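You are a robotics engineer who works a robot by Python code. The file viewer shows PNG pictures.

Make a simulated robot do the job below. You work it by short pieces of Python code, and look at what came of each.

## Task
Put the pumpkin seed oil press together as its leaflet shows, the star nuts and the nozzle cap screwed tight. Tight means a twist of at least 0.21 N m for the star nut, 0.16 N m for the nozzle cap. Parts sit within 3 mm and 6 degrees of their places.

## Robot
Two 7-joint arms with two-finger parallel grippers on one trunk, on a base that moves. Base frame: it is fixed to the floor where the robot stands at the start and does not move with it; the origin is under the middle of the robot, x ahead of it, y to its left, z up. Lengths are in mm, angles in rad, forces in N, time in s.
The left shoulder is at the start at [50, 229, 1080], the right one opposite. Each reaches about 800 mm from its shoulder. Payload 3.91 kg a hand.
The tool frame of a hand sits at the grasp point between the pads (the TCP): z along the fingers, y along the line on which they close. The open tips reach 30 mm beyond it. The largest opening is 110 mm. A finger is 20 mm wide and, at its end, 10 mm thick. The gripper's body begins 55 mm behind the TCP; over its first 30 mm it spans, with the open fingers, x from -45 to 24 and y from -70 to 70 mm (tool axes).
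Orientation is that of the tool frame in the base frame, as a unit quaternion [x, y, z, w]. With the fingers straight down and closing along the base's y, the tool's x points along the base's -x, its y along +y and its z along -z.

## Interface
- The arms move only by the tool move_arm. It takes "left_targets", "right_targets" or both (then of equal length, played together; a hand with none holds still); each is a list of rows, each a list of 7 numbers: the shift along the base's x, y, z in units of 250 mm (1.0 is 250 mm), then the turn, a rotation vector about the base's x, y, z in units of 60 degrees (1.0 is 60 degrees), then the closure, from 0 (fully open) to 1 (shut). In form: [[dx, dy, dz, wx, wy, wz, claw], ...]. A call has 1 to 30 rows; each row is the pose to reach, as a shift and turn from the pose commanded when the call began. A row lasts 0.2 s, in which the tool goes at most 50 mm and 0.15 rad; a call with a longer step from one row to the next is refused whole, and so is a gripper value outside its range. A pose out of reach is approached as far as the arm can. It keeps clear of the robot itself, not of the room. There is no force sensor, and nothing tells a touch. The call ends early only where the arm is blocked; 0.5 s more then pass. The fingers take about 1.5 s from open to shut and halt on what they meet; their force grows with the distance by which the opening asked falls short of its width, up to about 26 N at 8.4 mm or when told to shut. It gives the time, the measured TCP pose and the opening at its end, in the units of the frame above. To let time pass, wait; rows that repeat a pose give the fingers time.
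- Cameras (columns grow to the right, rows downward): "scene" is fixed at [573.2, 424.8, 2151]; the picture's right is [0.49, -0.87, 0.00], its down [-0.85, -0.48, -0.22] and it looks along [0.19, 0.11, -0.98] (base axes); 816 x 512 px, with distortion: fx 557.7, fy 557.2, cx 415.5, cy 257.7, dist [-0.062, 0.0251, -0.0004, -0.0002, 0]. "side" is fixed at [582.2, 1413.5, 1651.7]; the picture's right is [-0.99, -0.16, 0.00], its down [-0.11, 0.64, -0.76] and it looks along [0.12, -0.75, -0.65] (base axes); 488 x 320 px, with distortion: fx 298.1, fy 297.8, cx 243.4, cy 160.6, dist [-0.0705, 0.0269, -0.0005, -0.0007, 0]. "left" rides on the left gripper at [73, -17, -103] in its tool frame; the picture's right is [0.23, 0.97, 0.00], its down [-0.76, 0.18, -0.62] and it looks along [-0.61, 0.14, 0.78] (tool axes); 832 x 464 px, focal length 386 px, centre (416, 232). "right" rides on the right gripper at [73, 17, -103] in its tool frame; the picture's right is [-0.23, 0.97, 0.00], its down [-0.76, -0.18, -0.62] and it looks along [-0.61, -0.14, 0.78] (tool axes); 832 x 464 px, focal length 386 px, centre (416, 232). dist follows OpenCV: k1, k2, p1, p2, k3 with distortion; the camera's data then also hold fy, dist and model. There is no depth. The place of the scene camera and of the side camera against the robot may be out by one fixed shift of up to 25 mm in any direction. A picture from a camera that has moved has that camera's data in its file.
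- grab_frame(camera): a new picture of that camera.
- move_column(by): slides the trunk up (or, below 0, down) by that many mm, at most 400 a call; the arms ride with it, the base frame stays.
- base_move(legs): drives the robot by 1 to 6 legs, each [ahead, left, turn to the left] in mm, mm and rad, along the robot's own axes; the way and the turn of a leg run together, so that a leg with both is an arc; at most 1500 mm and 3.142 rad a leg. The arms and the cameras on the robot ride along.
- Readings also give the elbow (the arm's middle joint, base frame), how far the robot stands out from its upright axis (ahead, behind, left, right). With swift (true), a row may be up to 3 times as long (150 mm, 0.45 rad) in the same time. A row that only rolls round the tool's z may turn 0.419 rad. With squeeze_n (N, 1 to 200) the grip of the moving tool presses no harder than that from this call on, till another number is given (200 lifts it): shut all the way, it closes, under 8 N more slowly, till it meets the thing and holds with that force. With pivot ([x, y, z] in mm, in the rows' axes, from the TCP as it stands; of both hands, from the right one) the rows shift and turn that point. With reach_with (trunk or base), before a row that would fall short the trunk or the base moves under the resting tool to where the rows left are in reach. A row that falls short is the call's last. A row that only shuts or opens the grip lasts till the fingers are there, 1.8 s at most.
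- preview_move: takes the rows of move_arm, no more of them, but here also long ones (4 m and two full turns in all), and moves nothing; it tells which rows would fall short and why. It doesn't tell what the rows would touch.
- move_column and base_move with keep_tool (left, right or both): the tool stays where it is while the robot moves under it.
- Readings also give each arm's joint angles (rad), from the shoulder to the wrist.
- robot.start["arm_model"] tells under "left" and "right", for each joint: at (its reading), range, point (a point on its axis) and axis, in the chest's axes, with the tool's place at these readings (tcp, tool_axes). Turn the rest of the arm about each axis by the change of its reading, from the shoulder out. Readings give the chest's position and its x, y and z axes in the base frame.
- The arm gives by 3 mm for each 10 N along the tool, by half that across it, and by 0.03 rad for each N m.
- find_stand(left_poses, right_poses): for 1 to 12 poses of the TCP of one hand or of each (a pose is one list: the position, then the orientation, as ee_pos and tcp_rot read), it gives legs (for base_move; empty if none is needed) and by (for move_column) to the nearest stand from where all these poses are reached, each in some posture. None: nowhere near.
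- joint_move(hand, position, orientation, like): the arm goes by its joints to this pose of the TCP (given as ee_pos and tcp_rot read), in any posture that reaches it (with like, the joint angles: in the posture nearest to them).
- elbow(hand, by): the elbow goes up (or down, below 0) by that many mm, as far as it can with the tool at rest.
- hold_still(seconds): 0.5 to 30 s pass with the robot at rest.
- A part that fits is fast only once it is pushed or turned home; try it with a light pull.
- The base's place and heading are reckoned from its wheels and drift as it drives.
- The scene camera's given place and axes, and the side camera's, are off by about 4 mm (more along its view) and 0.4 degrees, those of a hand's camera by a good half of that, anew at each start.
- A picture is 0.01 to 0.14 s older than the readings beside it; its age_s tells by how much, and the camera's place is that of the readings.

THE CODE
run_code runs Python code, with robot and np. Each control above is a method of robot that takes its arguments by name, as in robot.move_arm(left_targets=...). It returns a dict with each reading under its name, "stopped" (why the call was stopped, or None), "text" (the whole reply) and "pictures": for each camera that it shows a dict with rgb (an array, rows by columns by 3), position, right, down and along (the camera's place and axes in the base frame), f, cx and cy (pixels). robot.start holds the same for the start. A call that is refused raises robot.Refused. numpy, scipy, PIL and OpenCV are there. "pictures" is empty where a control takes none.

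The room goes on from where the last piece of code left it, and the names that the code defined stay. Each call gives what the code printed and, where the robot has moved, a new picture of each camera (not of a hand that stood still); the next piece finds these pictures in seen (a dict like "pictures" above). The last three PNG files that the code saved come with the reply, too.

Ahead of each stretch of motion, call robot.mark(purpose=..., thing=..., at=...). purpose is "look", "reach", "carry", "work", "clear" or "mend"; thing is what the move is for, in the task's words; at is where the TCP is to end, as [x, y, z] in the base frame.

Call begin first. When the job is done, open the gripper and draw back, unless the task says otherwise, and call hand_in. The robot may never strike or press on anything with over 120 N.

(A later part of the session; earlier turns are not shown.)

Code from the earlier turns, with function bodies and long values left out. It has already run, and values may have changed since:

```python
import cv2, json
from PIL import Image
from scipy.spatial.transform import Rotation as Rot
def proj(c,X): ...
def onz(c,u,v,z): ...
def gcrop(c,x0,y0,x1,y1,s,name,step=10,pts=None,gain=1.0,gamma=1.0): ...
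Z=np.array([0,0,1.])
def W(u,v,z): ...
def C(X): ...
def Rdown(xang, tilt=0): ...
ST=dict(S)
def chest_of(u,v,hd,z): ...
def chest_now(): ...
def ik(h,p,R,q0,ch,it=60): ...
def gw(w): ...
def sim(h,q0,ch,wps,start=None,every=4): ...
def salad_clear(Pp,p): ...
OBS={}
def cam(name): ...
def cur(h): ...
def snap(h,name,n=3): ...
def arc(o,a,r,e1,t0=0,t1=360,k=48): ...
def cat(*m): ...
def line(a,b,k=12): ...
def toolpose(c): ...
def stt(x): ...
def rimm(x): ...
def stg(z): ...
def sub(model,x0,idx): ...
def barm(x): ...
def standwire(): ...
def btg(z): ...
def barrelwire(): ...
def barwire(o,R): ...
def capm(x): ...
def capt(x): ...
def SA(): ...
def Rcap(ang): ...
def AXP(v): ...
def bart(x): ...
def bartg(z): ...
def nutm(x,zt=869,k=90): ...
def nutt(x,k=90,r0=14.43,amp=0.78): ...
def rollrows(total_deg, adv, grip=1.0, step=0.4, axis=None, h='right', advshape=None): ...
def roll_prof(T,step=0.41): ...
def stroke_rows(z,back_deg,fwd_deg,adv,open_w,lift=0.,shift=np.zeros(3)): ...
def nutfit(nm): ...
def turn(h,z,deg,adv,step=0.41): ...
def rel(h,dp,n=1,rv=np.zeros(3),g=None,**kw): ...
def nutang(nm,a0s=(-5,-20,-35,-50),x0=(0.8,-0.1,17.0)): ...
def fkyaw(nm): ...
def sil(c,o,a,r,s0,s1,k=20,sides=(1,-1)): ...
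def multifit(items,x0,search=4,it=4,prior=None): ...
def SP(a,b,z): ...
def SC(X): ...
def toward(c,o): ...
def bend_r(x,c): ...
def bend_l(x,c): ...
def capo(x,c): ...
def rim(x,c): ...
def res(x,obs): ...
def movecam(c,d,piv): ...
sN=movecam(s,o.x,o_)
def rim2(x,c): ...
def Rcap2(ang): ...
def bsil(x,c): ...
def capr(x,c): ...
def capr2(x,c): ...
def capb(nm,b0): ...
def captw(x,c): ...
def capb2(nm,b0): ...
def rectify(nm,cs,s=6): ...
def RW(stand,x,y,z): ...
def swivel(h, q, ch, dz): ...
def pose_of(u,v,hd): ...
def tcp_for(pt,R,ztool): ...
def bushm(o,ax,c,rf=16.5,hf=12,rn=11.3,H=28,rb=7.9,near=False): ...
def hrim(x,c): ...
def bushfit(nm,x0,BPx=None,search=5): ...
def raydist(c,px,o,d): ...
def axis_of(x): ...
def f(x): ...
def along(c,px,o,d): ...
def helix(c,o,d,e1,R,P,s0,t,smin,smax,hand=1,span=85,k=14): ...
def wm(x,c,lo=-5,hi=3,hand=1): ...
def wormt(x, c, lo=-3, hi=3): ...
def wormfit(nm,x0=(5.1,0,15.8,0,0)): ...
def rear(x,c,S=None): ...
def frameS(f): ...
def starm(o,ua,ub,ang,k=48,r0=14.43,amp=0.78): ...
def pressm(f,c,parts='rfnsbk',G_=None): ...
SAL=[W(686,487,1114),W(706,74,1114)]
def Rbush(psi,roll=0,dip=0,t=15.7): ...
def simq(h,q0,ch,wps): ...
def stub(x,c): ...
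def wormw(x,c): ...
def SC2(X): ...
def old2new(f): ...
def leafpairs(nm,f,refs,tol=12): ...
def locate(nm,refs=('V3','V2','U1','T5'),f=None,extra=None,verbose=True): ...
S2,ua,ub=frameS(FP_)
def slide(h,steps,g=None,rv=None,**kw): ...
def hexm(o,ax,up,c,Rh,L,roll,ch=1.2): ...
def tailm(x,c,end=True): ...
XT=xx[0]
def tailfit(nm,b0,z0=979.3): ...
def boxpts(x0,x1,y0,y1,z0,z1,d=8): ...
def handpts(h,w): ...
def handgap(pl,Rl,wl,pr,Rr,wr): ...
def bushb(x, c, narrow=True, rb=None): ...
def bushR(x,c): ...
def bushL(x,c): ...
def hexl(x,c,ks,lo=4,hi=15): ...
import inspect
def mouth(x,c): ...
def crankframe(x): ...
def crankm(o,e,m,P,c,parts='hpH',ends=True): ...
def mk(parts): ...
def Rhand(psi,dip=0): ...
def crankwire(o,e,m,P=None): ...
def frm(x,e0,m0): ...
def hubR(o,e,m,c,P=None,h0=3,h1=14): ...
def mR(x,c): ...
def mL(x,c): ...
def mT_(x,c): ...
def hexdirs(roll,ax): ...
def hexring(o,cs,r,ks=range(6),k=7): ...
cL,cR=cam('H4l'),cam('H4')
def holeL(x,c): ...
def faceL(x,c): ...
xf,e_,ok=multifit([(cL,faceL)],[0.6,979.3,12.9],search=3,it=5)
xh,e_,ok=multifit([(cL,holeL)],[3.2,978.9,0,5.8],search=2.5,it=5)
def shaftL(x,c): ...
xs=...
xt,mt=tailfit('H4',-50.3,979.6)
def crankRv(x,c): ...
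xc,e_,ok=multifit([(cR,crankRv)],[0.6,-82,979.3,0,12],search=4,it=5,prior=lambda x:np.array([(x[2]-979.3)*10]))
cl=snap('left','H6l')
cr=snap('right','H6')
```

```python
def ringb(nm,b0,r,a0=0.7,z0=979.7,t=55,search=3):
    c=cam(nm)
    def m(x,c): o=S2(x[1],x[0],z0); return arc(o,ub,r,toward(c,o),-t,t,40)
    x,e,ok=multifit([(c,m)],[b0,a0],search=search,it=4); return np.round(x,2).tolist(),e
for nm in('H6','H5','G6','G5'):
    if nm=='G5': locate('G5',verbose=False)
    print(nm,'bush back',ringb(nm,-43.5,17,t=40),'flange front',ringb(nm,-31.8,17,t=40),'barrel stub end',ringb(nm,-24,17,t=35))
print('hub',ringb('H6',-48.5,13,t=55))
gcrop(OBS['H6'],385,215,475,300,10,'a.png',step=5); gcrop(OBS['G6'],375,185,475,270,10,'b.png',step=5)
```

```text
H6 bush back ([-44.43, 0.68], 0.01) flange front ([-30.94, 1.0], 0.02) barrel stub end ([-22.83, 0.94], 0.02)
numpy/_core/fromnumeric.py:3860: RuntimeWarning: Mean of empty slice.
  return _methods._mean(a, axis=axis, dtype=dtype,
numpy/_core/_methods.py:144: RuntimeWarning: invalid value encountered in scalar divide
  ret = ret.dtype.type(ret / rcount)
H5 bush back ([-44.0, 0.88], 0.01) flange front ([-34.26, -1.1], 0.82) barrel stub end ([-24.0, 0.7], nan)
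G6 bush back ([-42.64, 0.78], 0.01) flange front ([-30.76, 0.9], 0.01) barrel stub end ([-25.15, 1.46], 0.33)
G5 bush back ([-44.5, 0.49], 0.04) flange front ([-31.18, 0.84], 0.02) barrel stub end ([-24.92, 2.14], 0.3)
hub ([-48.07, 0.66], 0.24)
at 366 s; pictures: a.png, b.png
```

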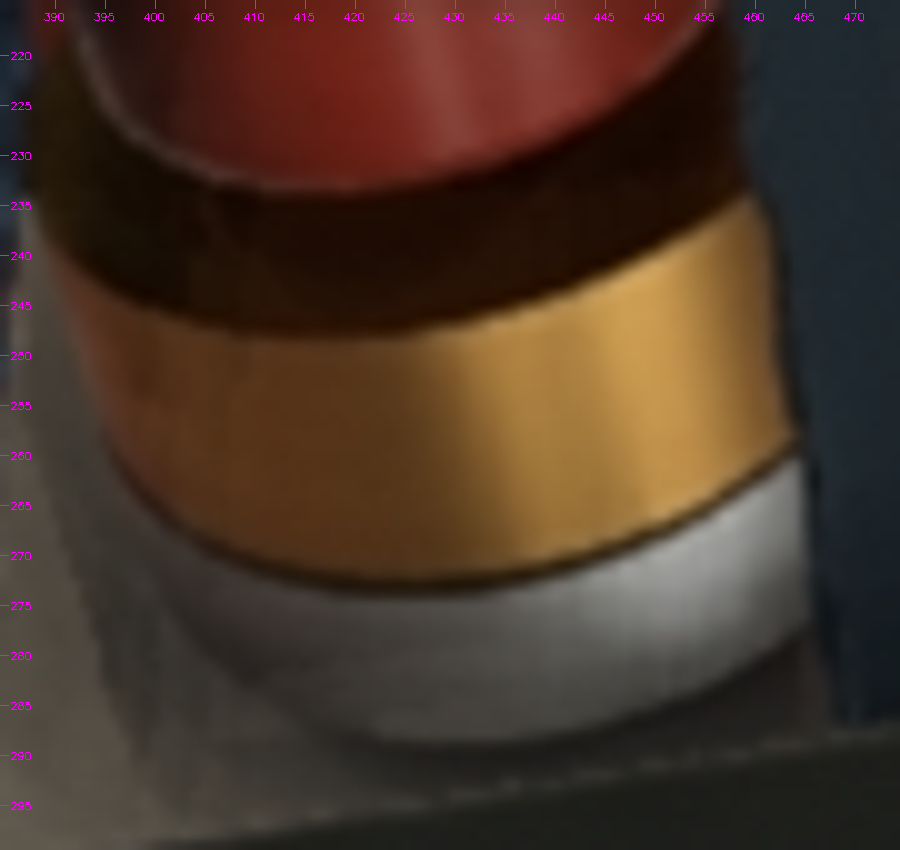

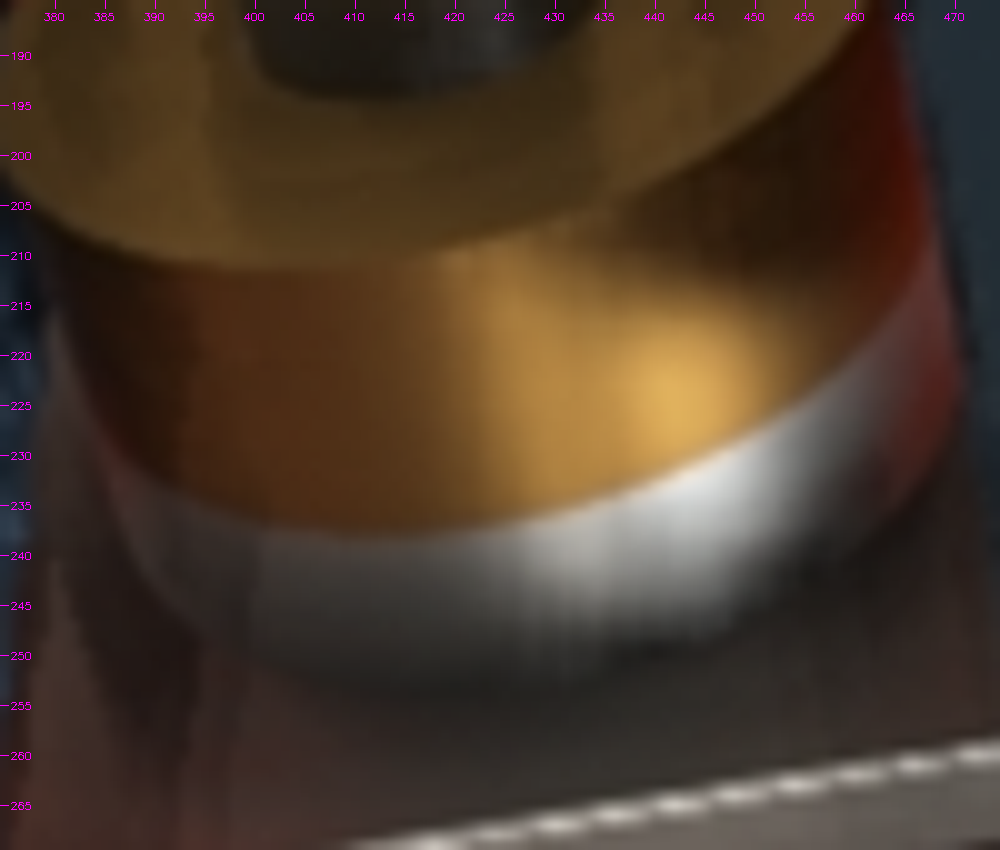

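```python
for nm in('H0','H4','H5','H6'):
    c=cam(nm)
    def m(x,c): o=S2(x[1],x[0],979.7); return arc(o,ub,17,Z,*( (-170,-10) if nm=='H0' else ((-120,-70) if nm=='H4' else (-50,50))),40)
    def m2(x,c): o=S2(x[1],x[0],979.7); return arc(o,ub,17,Z,*( (10,170) if nm=='H0' else ((70,120) if nm=='H4' else (-50,50))),40)
    for mm in (m,m2):
        x,e,ok=multifit([(c,mm)],[-43.5,0.7],search=3,it=4,prior=lambda x:np.array([(x[1]-0.7)*3])); print(nm,np.round(x,2),e,ok)
c=cam('H0'); gcrop(c,240,155,330,255,10,'a.png',step=5,pts=proj(c,np.vstack([arc(S2(0.7,b_,979.7),ub,17,Z,0,360,40)[0] for b_ in(-43,-31)])))
gcrop(OBS['H0'],240,155,330,255,10,'b.png',step=5)
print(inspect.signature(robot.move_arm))
```

```text
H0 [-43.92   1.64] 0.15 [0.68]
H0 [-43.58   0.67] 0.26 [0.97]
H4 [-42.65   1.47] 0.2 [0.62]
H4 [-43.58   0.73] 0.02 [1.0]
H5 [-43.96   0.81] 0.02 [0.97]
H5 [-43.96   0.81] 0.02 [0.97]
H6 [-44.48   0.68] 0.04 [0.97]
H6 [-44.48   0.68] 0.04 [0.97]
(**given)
at 366 s; pictures: a.png, b.png
```

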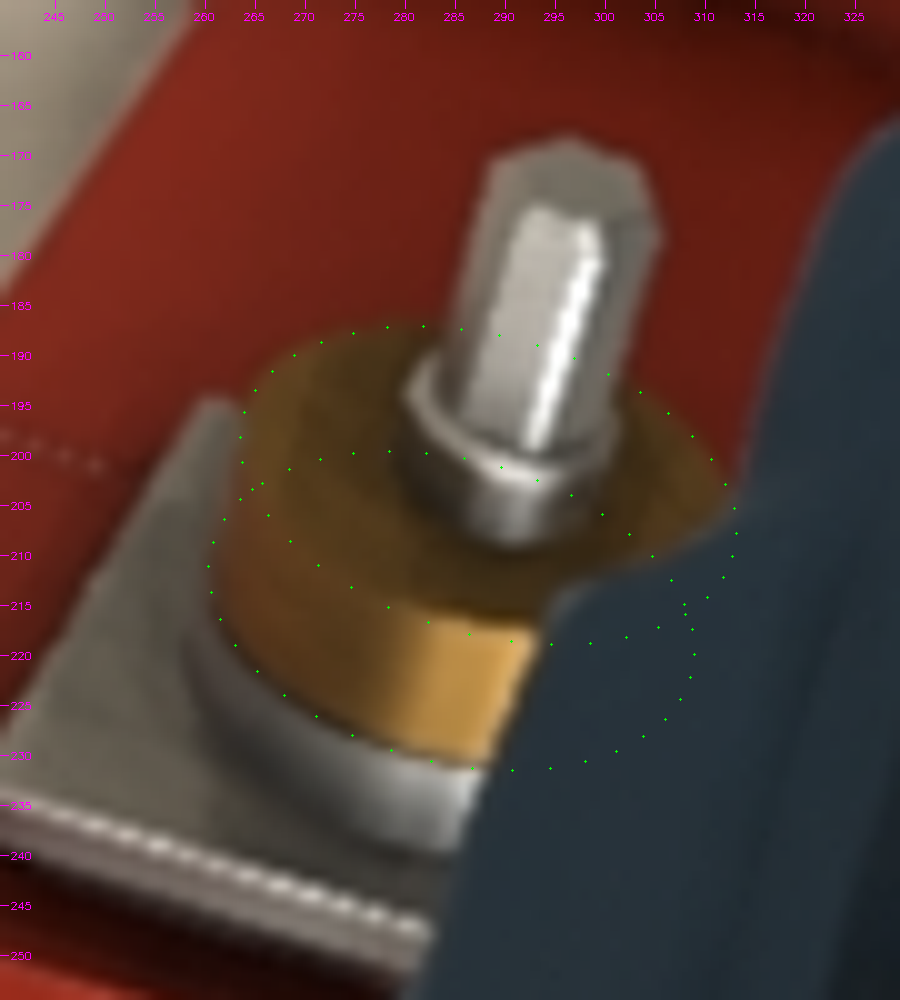

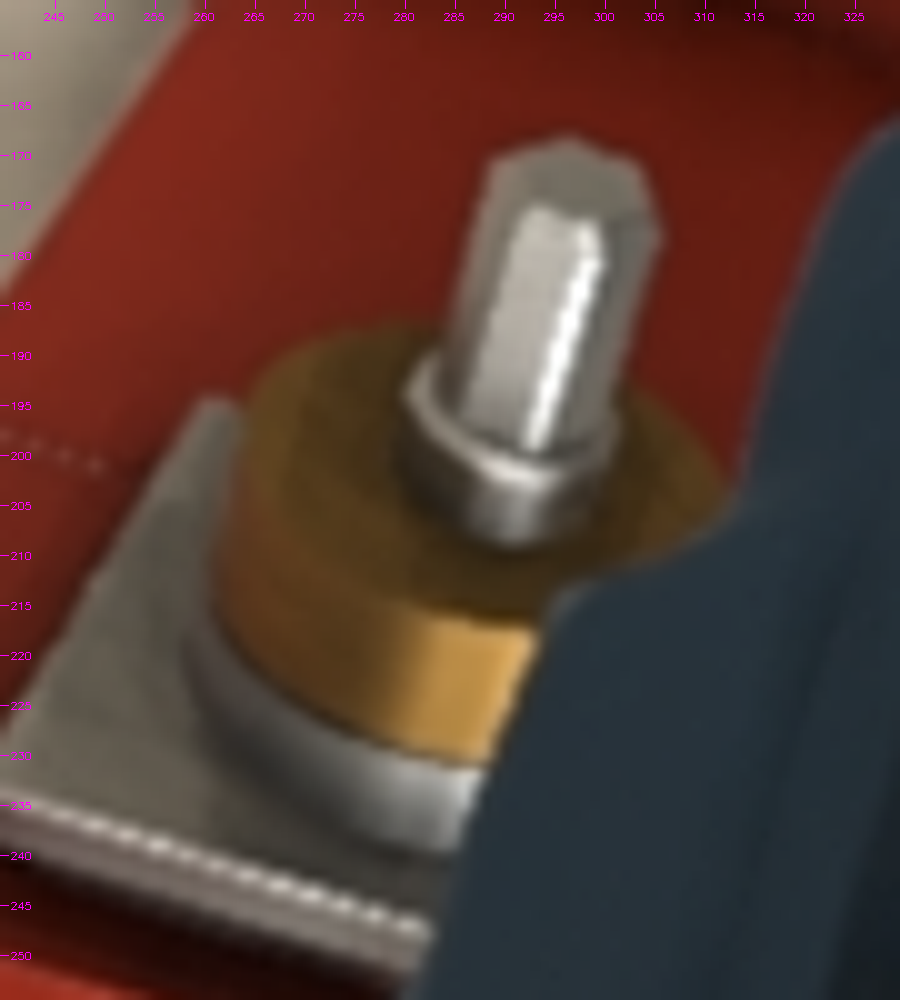

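```python
r=slide('right',[(0,-1.3,0)])
r=slide('right',[(0,0,0)],g=gw(30.0))
cr=snap('right','H7'); locate('H7'); print(SC2(cur('right')[0]),ST['right_width'])
print('bush back',ringb('H7',-44,17,t=40),'barrel',ringb('H7',-31,17,t=40),'hub',ringb('H7',-48.2,13,t=55))
gcrop(cr,340,120,500,310,5,'b.png')
```

```text
H7 263 pts; shift a,b,z [-0.55  0.62  0.2 ] rot mrad [-0.4  0.8  1.5] res px 0.2
[  -0.3   -59.12 1001.65] 30.3
bush back ([-44.73, 0.37], 0.01) barrel ([-31.04, 0.8], 0.01) hub ([-49.03, 0.76], 0.02)
at 368 s; pictures: scene, right, left, side, b.png
```

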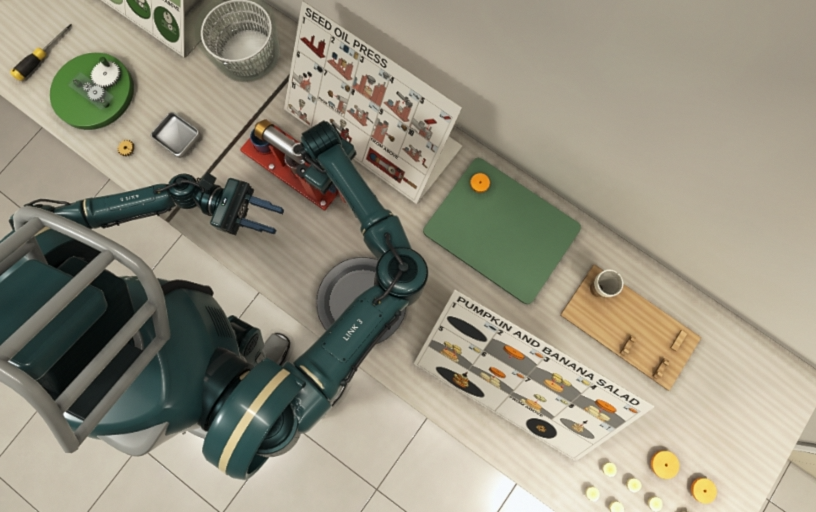

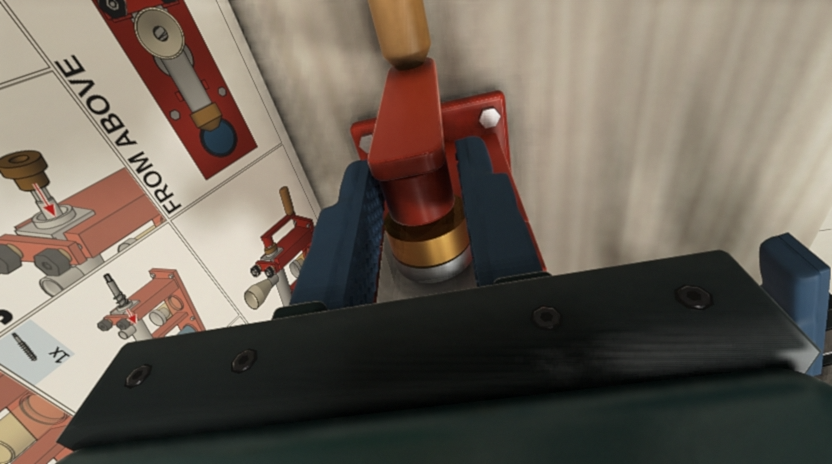

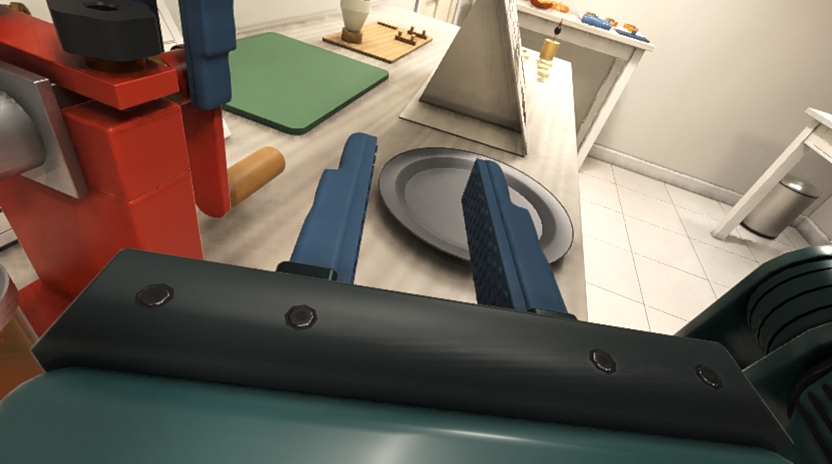

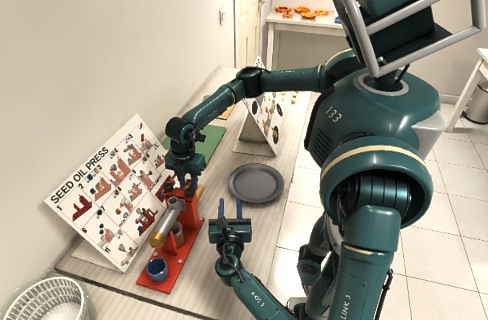

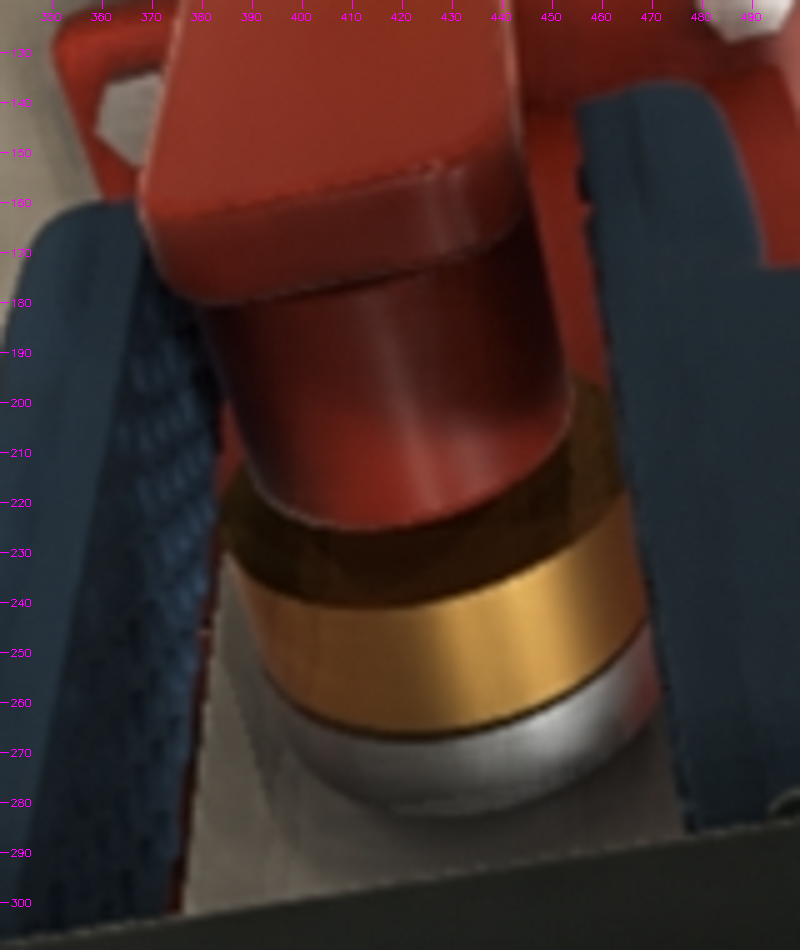

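```python
robot.mark(purpose='mend',thing='bush',at=[float(x) for x in S2(0.6,-52.5,1000.5)])
r=slide('right',[(0.9,2,-1.0),(0.9,4.5,-1.0),(0.9,6.3,-1.0),(0.9,7.8,-1.0)])
cr=snap('right','H8'); locate('H8'); print(SC2(cur('right')[0]),ST['right_width'])
print('bush back',ringb('H8',-43,17,t=40),'barrel',ringb('H8',-31,17,t=40),'hub',ringb('H8',-48.8,13,t=55))
gcrop(cr,340,100,500,290,5,'b.png')
```

```text
H8 243 pts; shift a,b,z [-0.26  0.16  0.25] rot mrad [0.3 0.9 1. ] res px 0.23
[  0.33 -52.75 999.79] 30.3
bush back ([-43.37, 0.9], 0.03) barrel ([-30.69, 0.95], 0.01) hub ([-48.95, 1.08], 0.22)
at 369 s; pictures: scene, right, side, b.png
```

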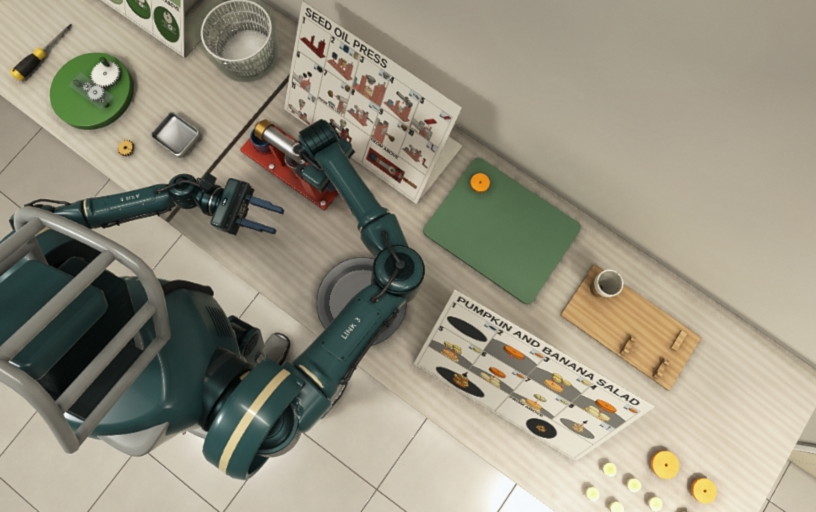

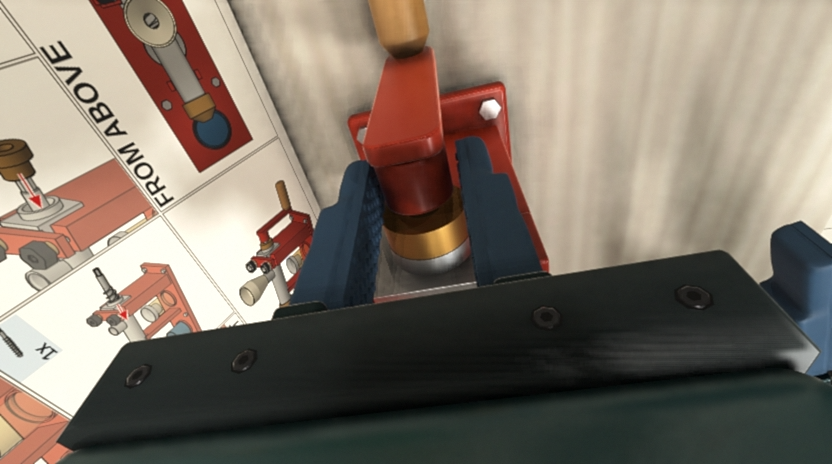

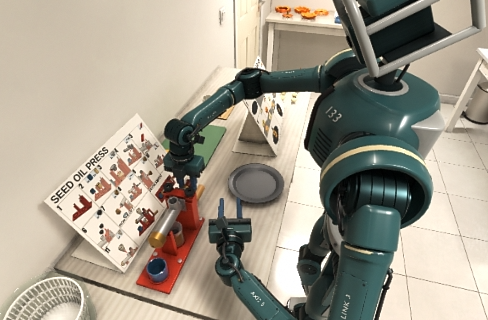

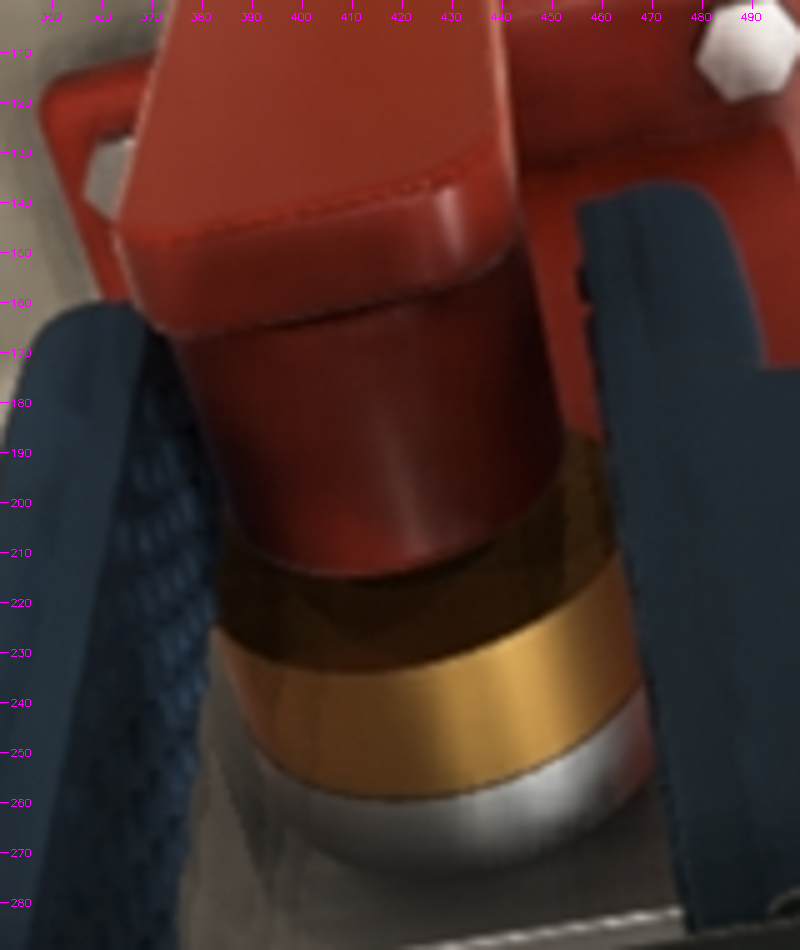

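```python
gcrop(OBS['H2l'],215,0,360,60,8,'a.png',step=10)
gcrop(OBS['H4l'],315,0,440,70,8,'b.png',step=10)
ims=[]
for nm in ('Y1','Y2','Y3','Y4','Y5','Z0','Z1','Z2','Z3','Z4','Z5','Z0l'):
    im=OBS[nm]['rgb'].copy(); cv2.putText(im,nm,(10,450),0,1,(255,255,0),2); ims.append(cv2.resize(im,(624,348)))
    cp,cR_=OBS[nm]['chest']; print(nm,C(toolpose(OBS[nm])[0]).round(),'chest',C(cp).round(),OBS[nm]['q'])
Image.fromarray(np.vstack([np.hstack(ims[i:i+3]) for i in (0,3,6,9)])).save('c.png')
```

```text
Y1 [ 779.   92. 1205.] chest [ 230.  176. 1279.] [1.756, 1.068, -1.456, 1.965, -1.765, 1.88, -1.405]
Y2 [996. 261. 937.] chest [ 231.  175. 1280.] [1.229, 1.168, -1.627, 1.073, -1.778, 1.03, -2.061]
Y3 [1009.  263.  898.] chest [ 231.  175. 1280.] [1.143, 1.058, -1.618, 0.867, -1.714, 0.944, -2.155]
Y4 [1010.  264.  898.] chest [ 231.  175. 1280.] [1.141, 1.056, -1.613, 0.857, -1.7, 0.948, -2.169]
Y5 [ 806.   88. 1218.] chest [ 231.  175. 1284.] [1.728, 1.038, -1.415, 1.869, -1.834, 1.909, -1.454]
Z0 [ 794.   35. 1202.] chest [ 277.  188. 1283.] [1.737, 0.705, -1.464, 1.557, -1.447, 1.789, -0.157]
Z1 [837.  75. 959.] chest [ 276.  188. 1284.] [1.33, 0.501, -1.614, 1.255, -1.723, 1.353, -0.658]
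Z2 [840.  70. 900.] chest [ 276.  188. 1284.] [1.236, 0.449, -1.639, 1.122, -1.756, 1.251, -0.719]
Z3 [840.  70. 900.] chest [ 276.  188. 1284.] [1.236, 0.449, -1.639, 1.121, -1.756, 1.251, -0.719]
Z4 [839.  70. 934.] chest [ 277.  188. 1284.] [1.29, 0.489, -1.621, 1.206, -1.74, 1.311, -0.688]
Z5 [ 787.  131. 1207.] chest [ 276.  188. 1284.] [1.738, 0.457, -1.454, 1.454, -1.435, 1.778, 1.121]
Z0l [ 709.  577. 1219.] chest [ 277.  188. 1283.] [1.73, 1.038, -1.414, 1.869, -1.834, 1.911, -1.456]
at 369 s; pictures: a.png, b.png, c.png
```

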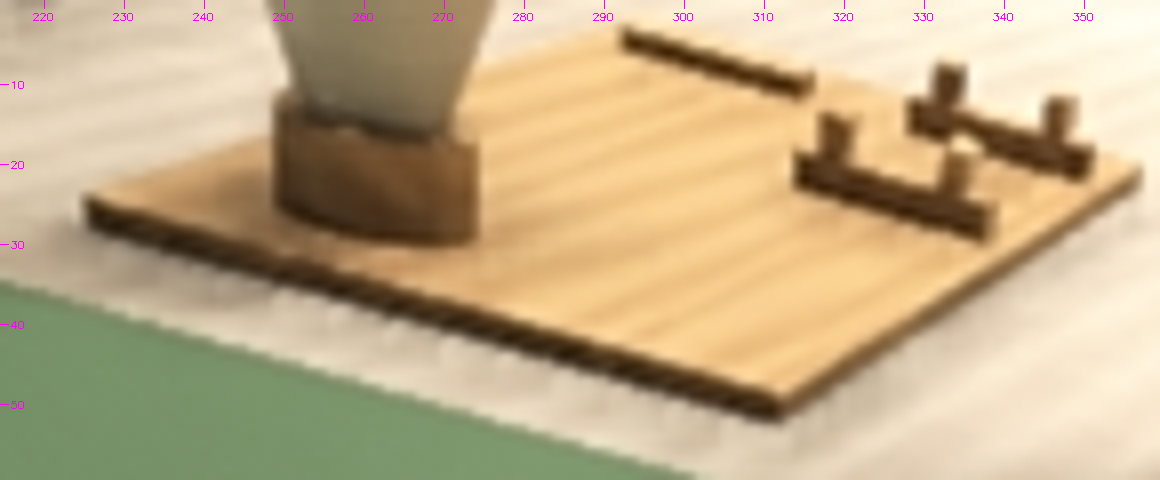

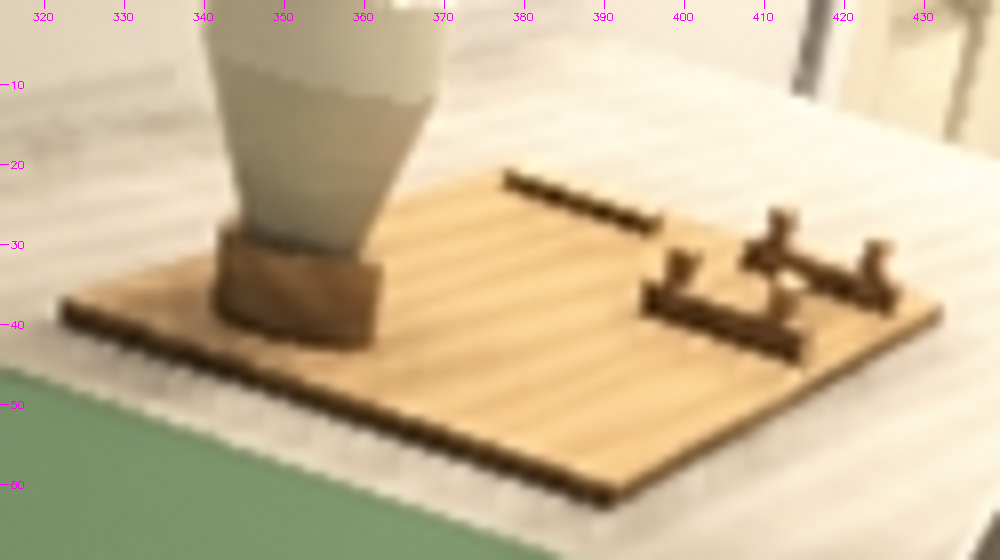

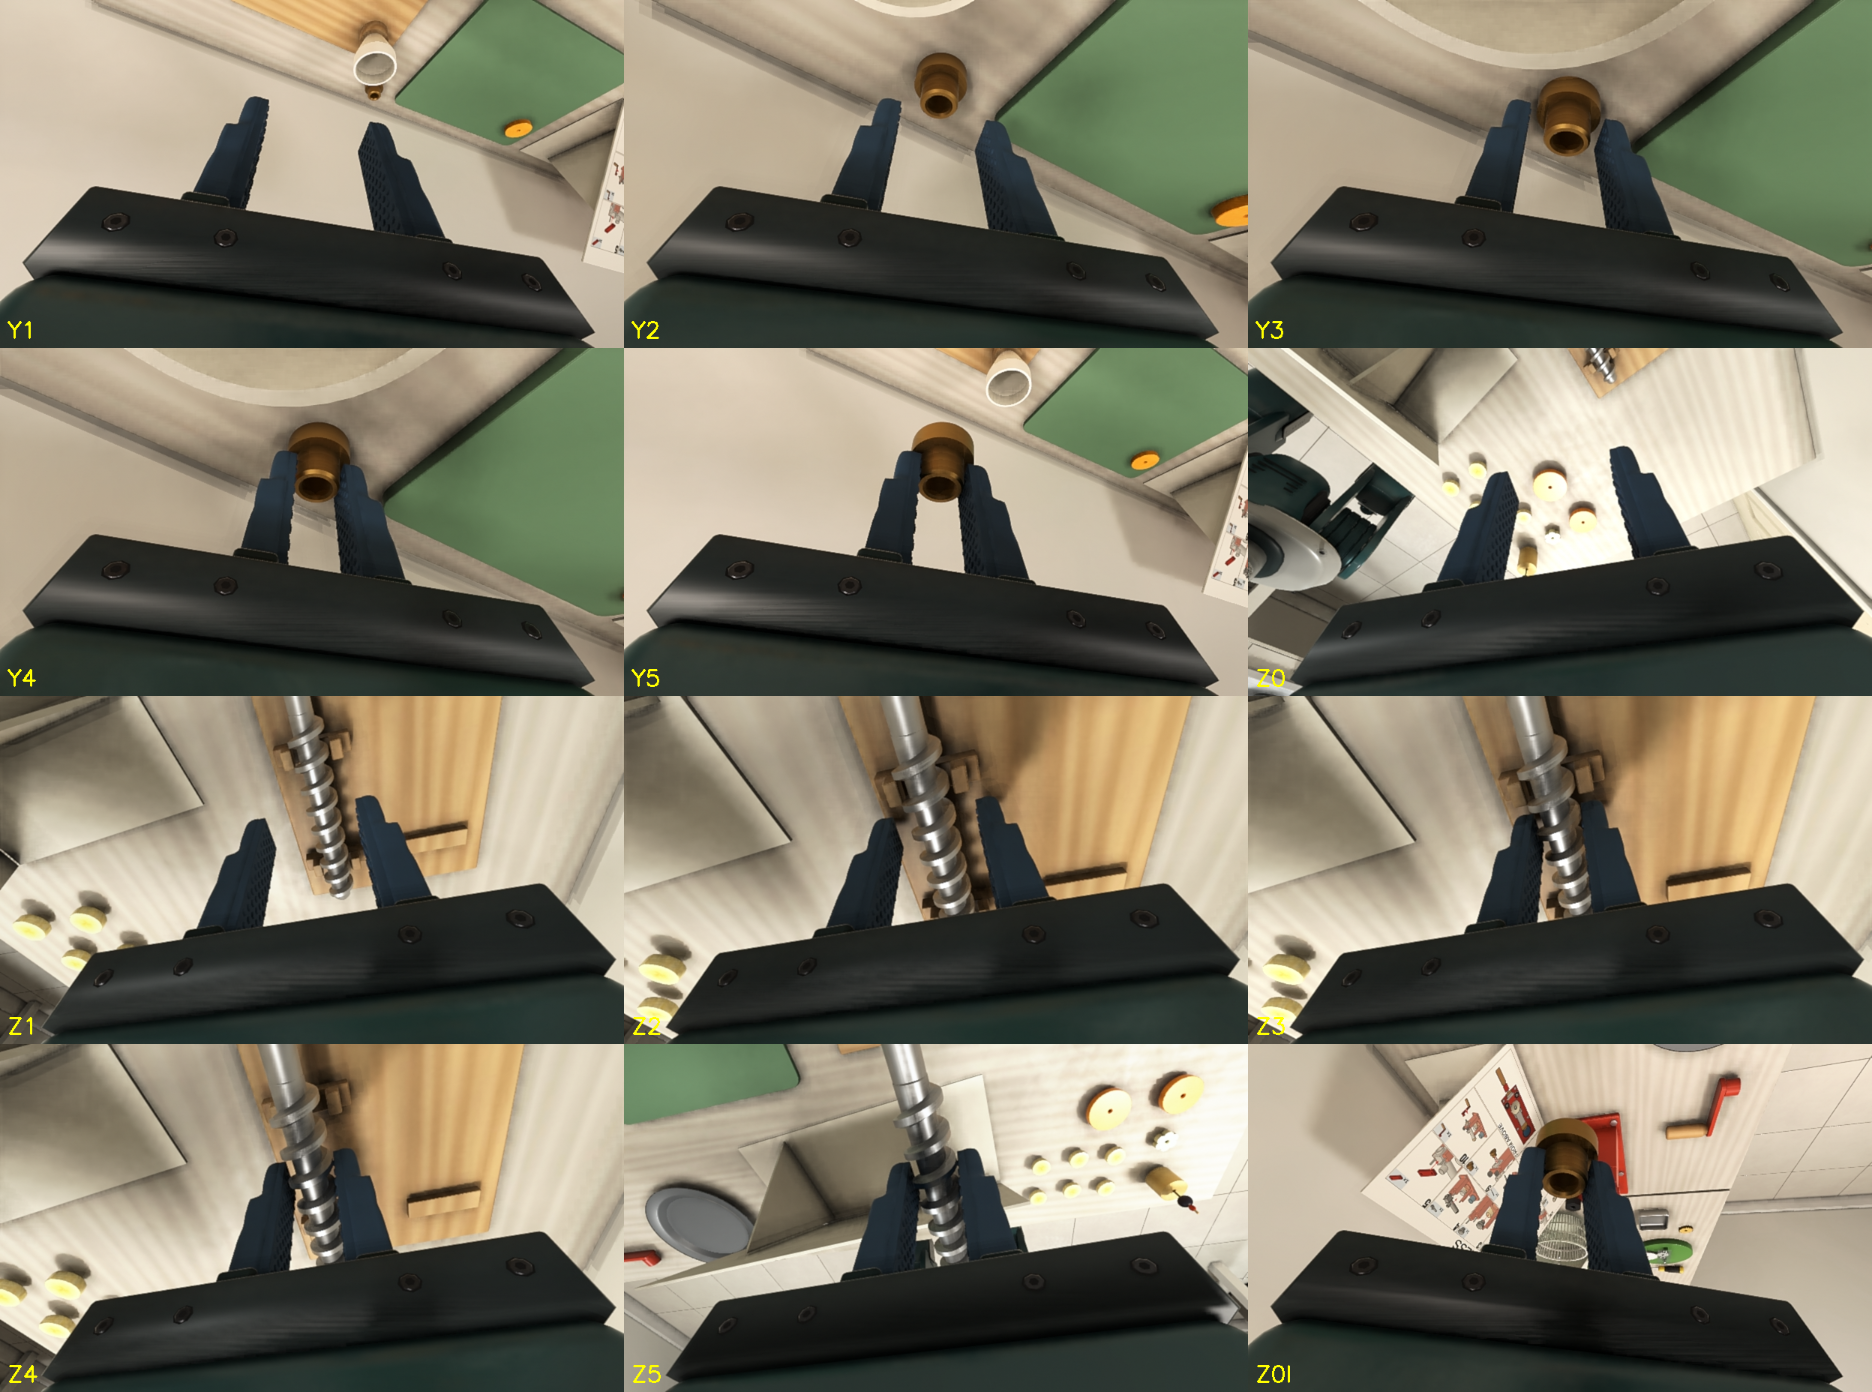

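```python
print(SAL, [C(s_) for s_ in SAL])
c4,c2=cam('H4l'),cam('H2l')
for nm,c,px in(('H4l',c4,(351.3,40.5)),('H2l',c2,(261.5,26.5))):
    print(nm,'ring foot',C(onz(c,*px,857)) )
im=OBS['H0']['rgb']; Image.fromarray(cv2.resize(np.rot90(im[110:290,100:210],-1).copy(),None,fx=6,fy=6,interpolation=cv2.INTER_CUBIC)).save('a.png')
gcrop(OBS['H4l'],390,0,560,170,6,'b.png')
```

```text
[array([ 737.43,  404.93, 1114.  ]), array([ 709.83,   -7.64, 1114.  ])] [array([ 686.,  487., 1114.]), array([ 706.,   74., 1114.])]
H4l ring foot [918.12 205.43 857.  ]
H2l ring foot [919.86 202.43 857.  ]
at 369 s; pictures: a.png, b.png
```

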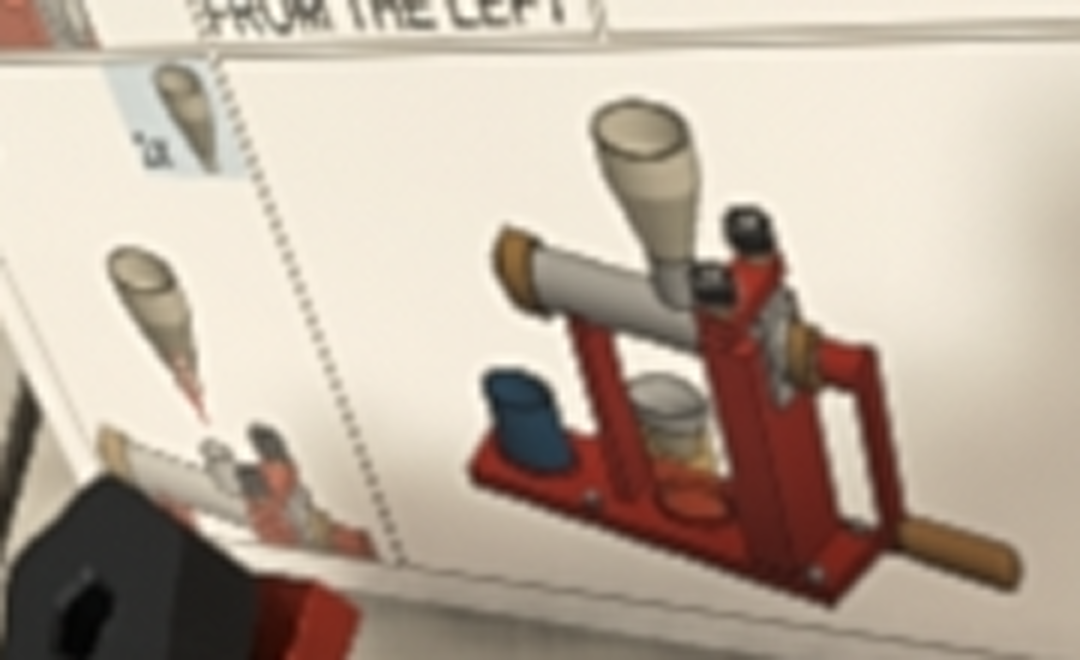

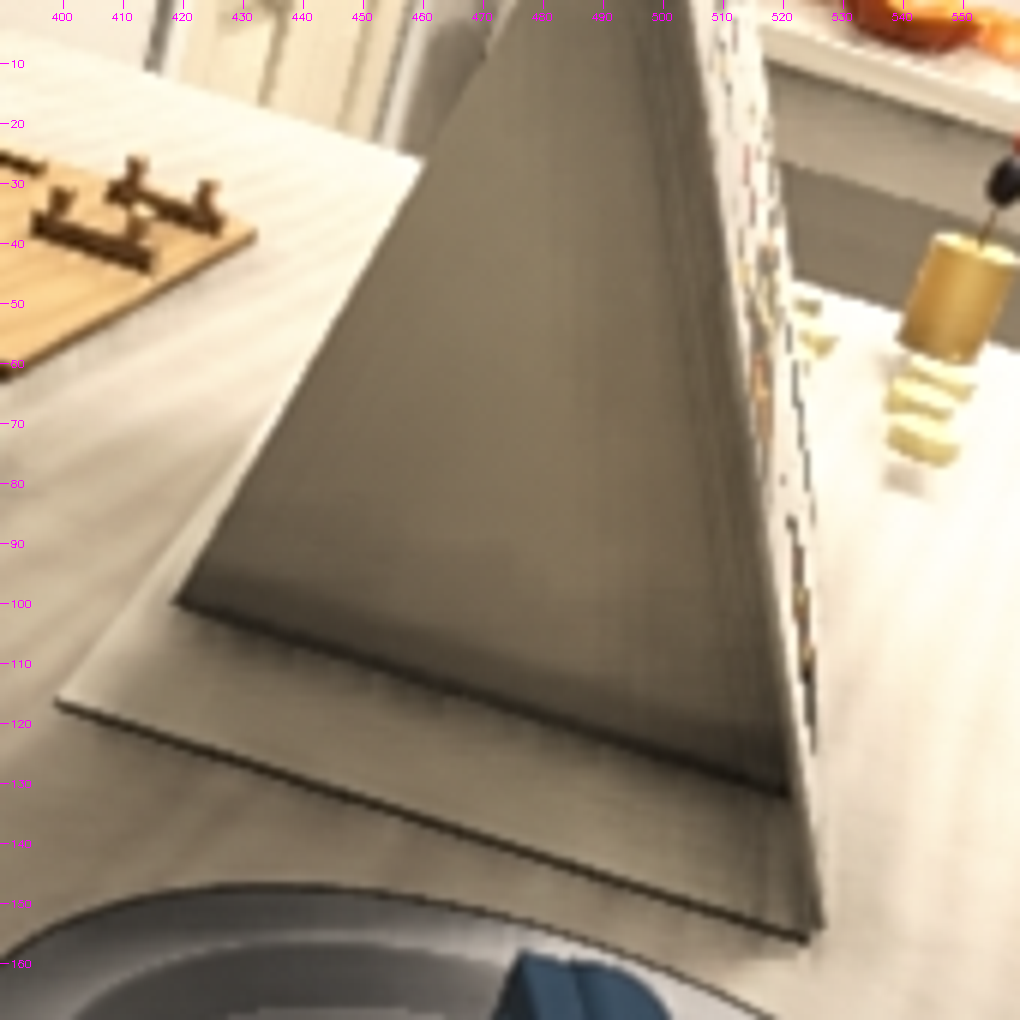

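```python
sc=snap('scene','sc9'); s_=dict(sN); s_['rgb']=sc['rgb']
print('salad top (sN)',C(onz(s_,456,291,1114)),C(onz(s_,654,406,1114)),'front foot',C(onz(s_,415,364,853)),C(onz(s_,583,463,853)))
print('front foot from H4l',C(onz(c4,526,156,853)),'back foot',C(onz(c4,399,116,853)),'stand back',C(onz(c4,419,100,854)))
print('press leaflet (sN) top',C(onz(s_,461,108,1114)),C(onz(s_,302,2,1114)),'foot',C(onz(s_,417,203,853)),C(onz(s_,283,110,853)))
print('hopper sN',C(onz(s_,608.5,283,939)))
hop=W(918,208,939)
def Rh(xang): return Rdown(xang,15)
def tcp_for(top,R,depth=11): return top-Z*depth-R[:,2]*19
qR=ST['right_joint angles']; qL=ST['left_joint angles']; ch=chest_now(); pR,RR=cur('right')
print(C(ch[0]))
for stand in ((278,430,2),(280,400,2)):
    print('STAND',stand)
    dv=836.5-stand[1]; XA=-110
    T1=W(880,170+dv,1200)
    qa=sim('right',qR,ch,[(pR+Z*70,RR,0),(W(800,760,1170),Rdown(-100,8),0),(T1,Rh(XA),0)],every=4)
    ch2=chest_of(stand[0]+C(ch[0])[0]-273.2,stand[1]+C(ch[0])[1]-836.5,stand[2],1284)
    g=tcp_for(hop,Rh(XA))
    qb=sim('right',qa,ch2,[(g+Z*70,Rh(XA),0),(g,Rh(XA),0)],every=3)
    qc=sim('right',qb,ch2,[(g+Z*90,Rh(XA),0),(W(850,300,1190),Rh(-100),0),(W(790,860-dv+15,1215),Rh(-90),0)],every=3)
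```

```text
salad top (sN) [ 683.82  507.55 1114.  ] [ 715.29   93.48 1114.  ] front foot [535.6  497.64 853.  ] [570.83  66.16 853.  ]
front foot from H4l [532.36 482.31 853.  ] back foot [724.28 490.01 853.  ] stand back [716.31 404.39 854.  ]
press leaflet (sN) top [ 999.87  709.39 1114.  ] [1012.69 1128.11 1114.  ] foot [853.5  714.94 853.  ] [ 861.53 1136.59  853.  ]
hopper sN [922.4 246.5 939. ]
[ 272.41  836.96 1282.8 ]
STAND (278, 430, 2)
0 [ 770.  848. 1021.] [ 1.39  0.19 -1.54  1.32 -1.74  1.52  2.79] 0.0 0.0 elb [ 633.  580. 1229.] wr [ 769.  848. 1211.] salad 157
4 [ 797.  768. 1160.] [ 1.57  0.43 -1.35  1.42 -1.56  1.67  2.76] 0.0 0.0 elb [ 622.  506. 1286.] wr [ 793.  745. 1349.] salad 185
8 [ 863.  616. 1194.] [ 1.6   0.65 -1.28  1.17 -1.52  1.68  2.45] 0.0 0.0 elb [ 591.  444. 1295.] wr [ 849.  574. 1378.] salad 202
11 [ 880.  576. 1200.] [ 1.61  0.66 -1.27  1.04 -1.52  1.69  2.34] 0.0 0.0 elb [ 589.  441. 1299.] wr [ 863.  530. 1384.] salad 206
0 [ 890.  177. 1182.] [ 1.58  0.66 -1.28  1.04 -1.53  1.65  2.34] 0.0 0.0 elb [ 597.   37. 1292.] wr [ 873.  131. 1365.] salad 200
3 [ 909.  196. 1065.] [ 1.4   0.59 -1.32  0.95 -1.58  1.43  2.29] 0.0 0.0 elb [ 606.   57. 1242.] wr [ 892.  150. 1248.] salad 130
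6 [916. 203. 962.] [ 1.25  0.47 -1.35  0.74 -1.6   1.26  2.16] 0.0 0.0 elb [ 611.   90. 1198.] wr [ 900.  157. 1146.] salad 66
8 [916. 203. 946.] [ 1.23  0.45 -1.35  0.7  -1.6   1.23  2.14] 0.0 0.0 elb [ 612.   96. 1191.] wr [ 900.  157. 1130.] salad 56
0 [916. 203. 967.] [ 1.26  0.48 -1.35  0.75 -1.6   1.27  2.17] 0.0 0.0 elb [ 611.   88. 1200.] wr [ 900.  157. 1150.] salad 69
3 [ 899.  229. 1077.] [ 1.41  0.57 -1.33  1.04 -1.58  1.45  2.35] 0.0 0.0 elb [ 609.   62. 1245.] wr [ 884.  182. 1261.] salad 137
6 [ 857.  289. 1173.] [ 1.55  0.55 -1.29  1.24 -1.52  1.61  2.5 ] 0.0 0.0 elb [ 614.   67. 1284.] wr [ 848.  241. 1357.] salad 172
9 [ 817.  393. 1204.] [ 1.61  0.37 -1.28  1.31 -1.49  1.64  2.64] 0.0 0.0 elb [ 634.  119. 1300.] wr [ 813.  344. 1387.] salad 155
12 [ 791.  465. 1214.] [ 1.64  0.21 -1.29  1.26 -1.48  1.64  2.69] 0.0 0.0 elb [ 643.  170. 1309.] wr [ 791.  416. 1398.] salad 145
13 [ 790.  468. 1215.] [ 1.64  0.2  -1.29  1.26 -1.48  1.64  2.7 ] 0.0 0.0 elb [ 643.  172. 1310.] wr [ 790.  419. 1399.] salad 144
STAND (280, 400, 2)
0 [ 770.  848. 1019.] [ 1.39  0.19 -1.55  1.32 -1.74  1.52  2.78] 0.0 0.0 elb [ 633.  580. 1228.] wr [ 769.  848. 1209.] salad 157
4 [ 794.  777. 1151.] [ 1.56  0.41 -1.37  1.42 -1.57  1.66  2.76] 0.0 0.0 elb [ 624.  512. 1283.] wr [ 791.  756. 1340.] salad 182
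8 [ 862.  642. 1193.] [ 1.6   0.61 -1.29  1.19 -1.52  1.67  2.5 ] 0.0 0.0 elb [ 598.  455. 1295.] wr [ 848.  600. 1378.] salad 200
11 [ 880.  606. 1200.] [ 1.61  0.62 -1.27  1.06 -1.52  1.67  2.41] 0.0 0.0 elb [ 596.  452. 1299.] wr [ 863.  560. 1384.] salad 204
0 [ 891.  177. 1182.] [ 1.58  0.62 -1.28  1.07 -1.53  1.64  2.41] 0.0 0.0 elb [ 606.   18. 1291.] wr [ 875.  131. 1365.] salad 200
3 [ 909.  196. 1065.] [ 1.4   0.55 -1.33  0.98 -1.59  1.42  2.35] 0.0 0.0 elb [ 613.   38. 1241.] wr [ 892.  150. 1248.] salad 130
6 [916. 203. 962.] [ 1.25  0.44 -1.36  0.78 -1.62  1.25  2.24] 0.0 0.0 elb [ 617.   69. 1197.] wr [ 900.  157. 1146.] salad 66
8 [916. 203. 946.] [ 1.23  0.42 -1.36  0.74 -1.62  1.22  2.21] 0.0 0.0 elb [ 617.   75. 1190.] wr [ 900.  157. 1130.] salad 56
0 [916. 203. 967.] [ 1.26  0.44 -1.36  0.79 -1.62  1.26  2.24] 0.0 0.0 elb [ 617.   68. 1199.] wr [ 900.  157. 1151.] salad 69
3 [ 897.  231. 1080.] [ 1.42  0.53 -1.33  1.06 -1.59  1.45  2.41] 0.0 0.0 elb [ 617.   44. 1246.] wr [ 883.  184. 1264.] salad 138
6 [ 855.  293. 1180.] [ 1.56  0.49 -1.29  1.24 -1.52  1.61  2.56] 0.0 0.0 elb [ 625.   56. 1288.] wr [ 845.  245. 1363.] salad 172
9 [ 806.  401. 1208.] [ 1.62  0.29 -1.28  1.29 -1.49  1.64  2.68] 0.0 0.0 elb [ 642.  115. 1304.] wr [ 804.  352. 1392.] salad 150
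12 [ 790.  439. 1215.] [ 1.64  0.2  -1.28  1.27 -1.48  1.64  2.7 ] 0.0 0.0 elb [ 645.  141. 1309.] wr [ 790.  389. 1399.] salad 143
at 369 s; pictures: none, as the robot has not moved
```

```python
SAL=[W(684,488,1114),W(707,70,1114)]
for stand in ((280,430,2),(290,430,2),(285,400,-5),(285,470,-10),(285,500,-5)):
    ch2=chest_of(stand[0]-0.8,stand[1]+0.5,stand[2],1284)
    for XA,tl in((-110,15),(-135,20),(-150,25)):
        R_=Rdown(XA,tl); g=tcp_for(hop,R_)
        qa,_,_,_=ik('right',W(880,175,1200),R_,[1.6,0.66,-1.5,1.04,-1.52,1.69,2.4],ch2)
        Q,Pp=simq('right',qa,ch2,[(g+Z*70,R_,0),(g,R_,0)])
        print(stand,XA,tl,'q',Q[-1].round(2),'q7max',Q[:,6].max().round(2),'elb',C(Pp[3]).round(),'clear',round(salad_clear(Pp,g)))
```

```text
(280, 430, 2) -110 15 q [ 1.26  0.46 -1.46  0.72 -1.51  1.2   2.15  0.  ] q7max 2.37 elb [ 614.   92. 1200.] clear 62
(280, 430, 2) -135 20 q [ 1.24  0.6  -1.48  0.99 -1.61  1.01  2.73  0.  ] q7max 2.88 elb [ 595.   53. 1198.] clear 53
(280, 430, 2) -150 25 q [ 1.43  0.62 -1.92  1.06 -1.36  0.71  2.99 10.71] q7max 2.99 elb [ 602.   47. 1239.] clear 67
(290, 430, 2) -110 15 q [ 1.26  0.52 -1.47  0.82 -1.52  1.19  2.2   0.  ] q7max 2.41 elb [ 618.   77. 1200.] clear 63
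(290, 430, 2) -135 20 q [ 1.23  0.64 -1.49  1.06 -1.62  1.    2.78  0.03] q7max 2.91 elb [ 600.   43. 1199.] clear 54
(290, 430, 2) -150 25 q [ 1.43  0.65 -1.92  1.09 -1.35  0.71  2.98 14.1 ] q7max 2.98 elb [ 608.   40. 1240.] clear 69
(285, 400, -5) -110 15 q [ 1.29  0.13 -1.45  0.41 -1.52  1.22  2.04  0.01] q7max 2.37 elb [ 609.  121. 1200.] clear 62
(285, 400, -5) -135 20 q [ 1.26  0.33 -1.49  0.81 -1.62  1.03  2.7   0.  ] q7max 2.89 elb [ 591.   61. 1193.] clear 50
(285, 400, -5) -150 25 q [ 1.65  0.24 -2.48  1.01 -0.82  0.48  2.96  0.  ] q7max 2.99 elb [ 612.   80. 1292.] clear 87
(285, 470, -10) -110 15 q [ 1.31  0.03 -1.44  0.15 -1.47  1.24  1.8  13.88] q7max 2.11 elb [ 592.  194. 1207.] clear 63
(285, 470, -10) -135 20 q [ 1.27  0.21 -1.43  0.5  -1.54  1.08  2.39  0.  ] q7max 2.67 elb [ 576.  141. 1195.] clear 50
(285, 470, -10) -150 25 q [ 1.26  0.35 -1.53  0.8  -1.61  0.9   2.85  0.  ] q7max 2.93 elb [ 558.  100. 1194.] clear 40
(285, 500, -5) -110 15 q [ 1.3   0.2  -1.42  0.22 -1.46  1.27  1.78  4.4 ] q7max 2.13 elb [ 606.  199. 1204.] clear 64
(285, 500, -5) -135 20 q [ 1.25  0.45 -1.43  0.7  -1.53  1.07  2.44  0.  ] q7max 2.66 elb [ 577.  128. 1195.] clear 50
(285, 500, -5) -150 25 q [ 1.22  0.56 -1.47  0.93 -1.64  0.91  2.86  0.  ] q7max 3.0 elb [ 558.   99. 1193.] clear 40
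at 369 s; pictures: none, as the robot has not moved
```

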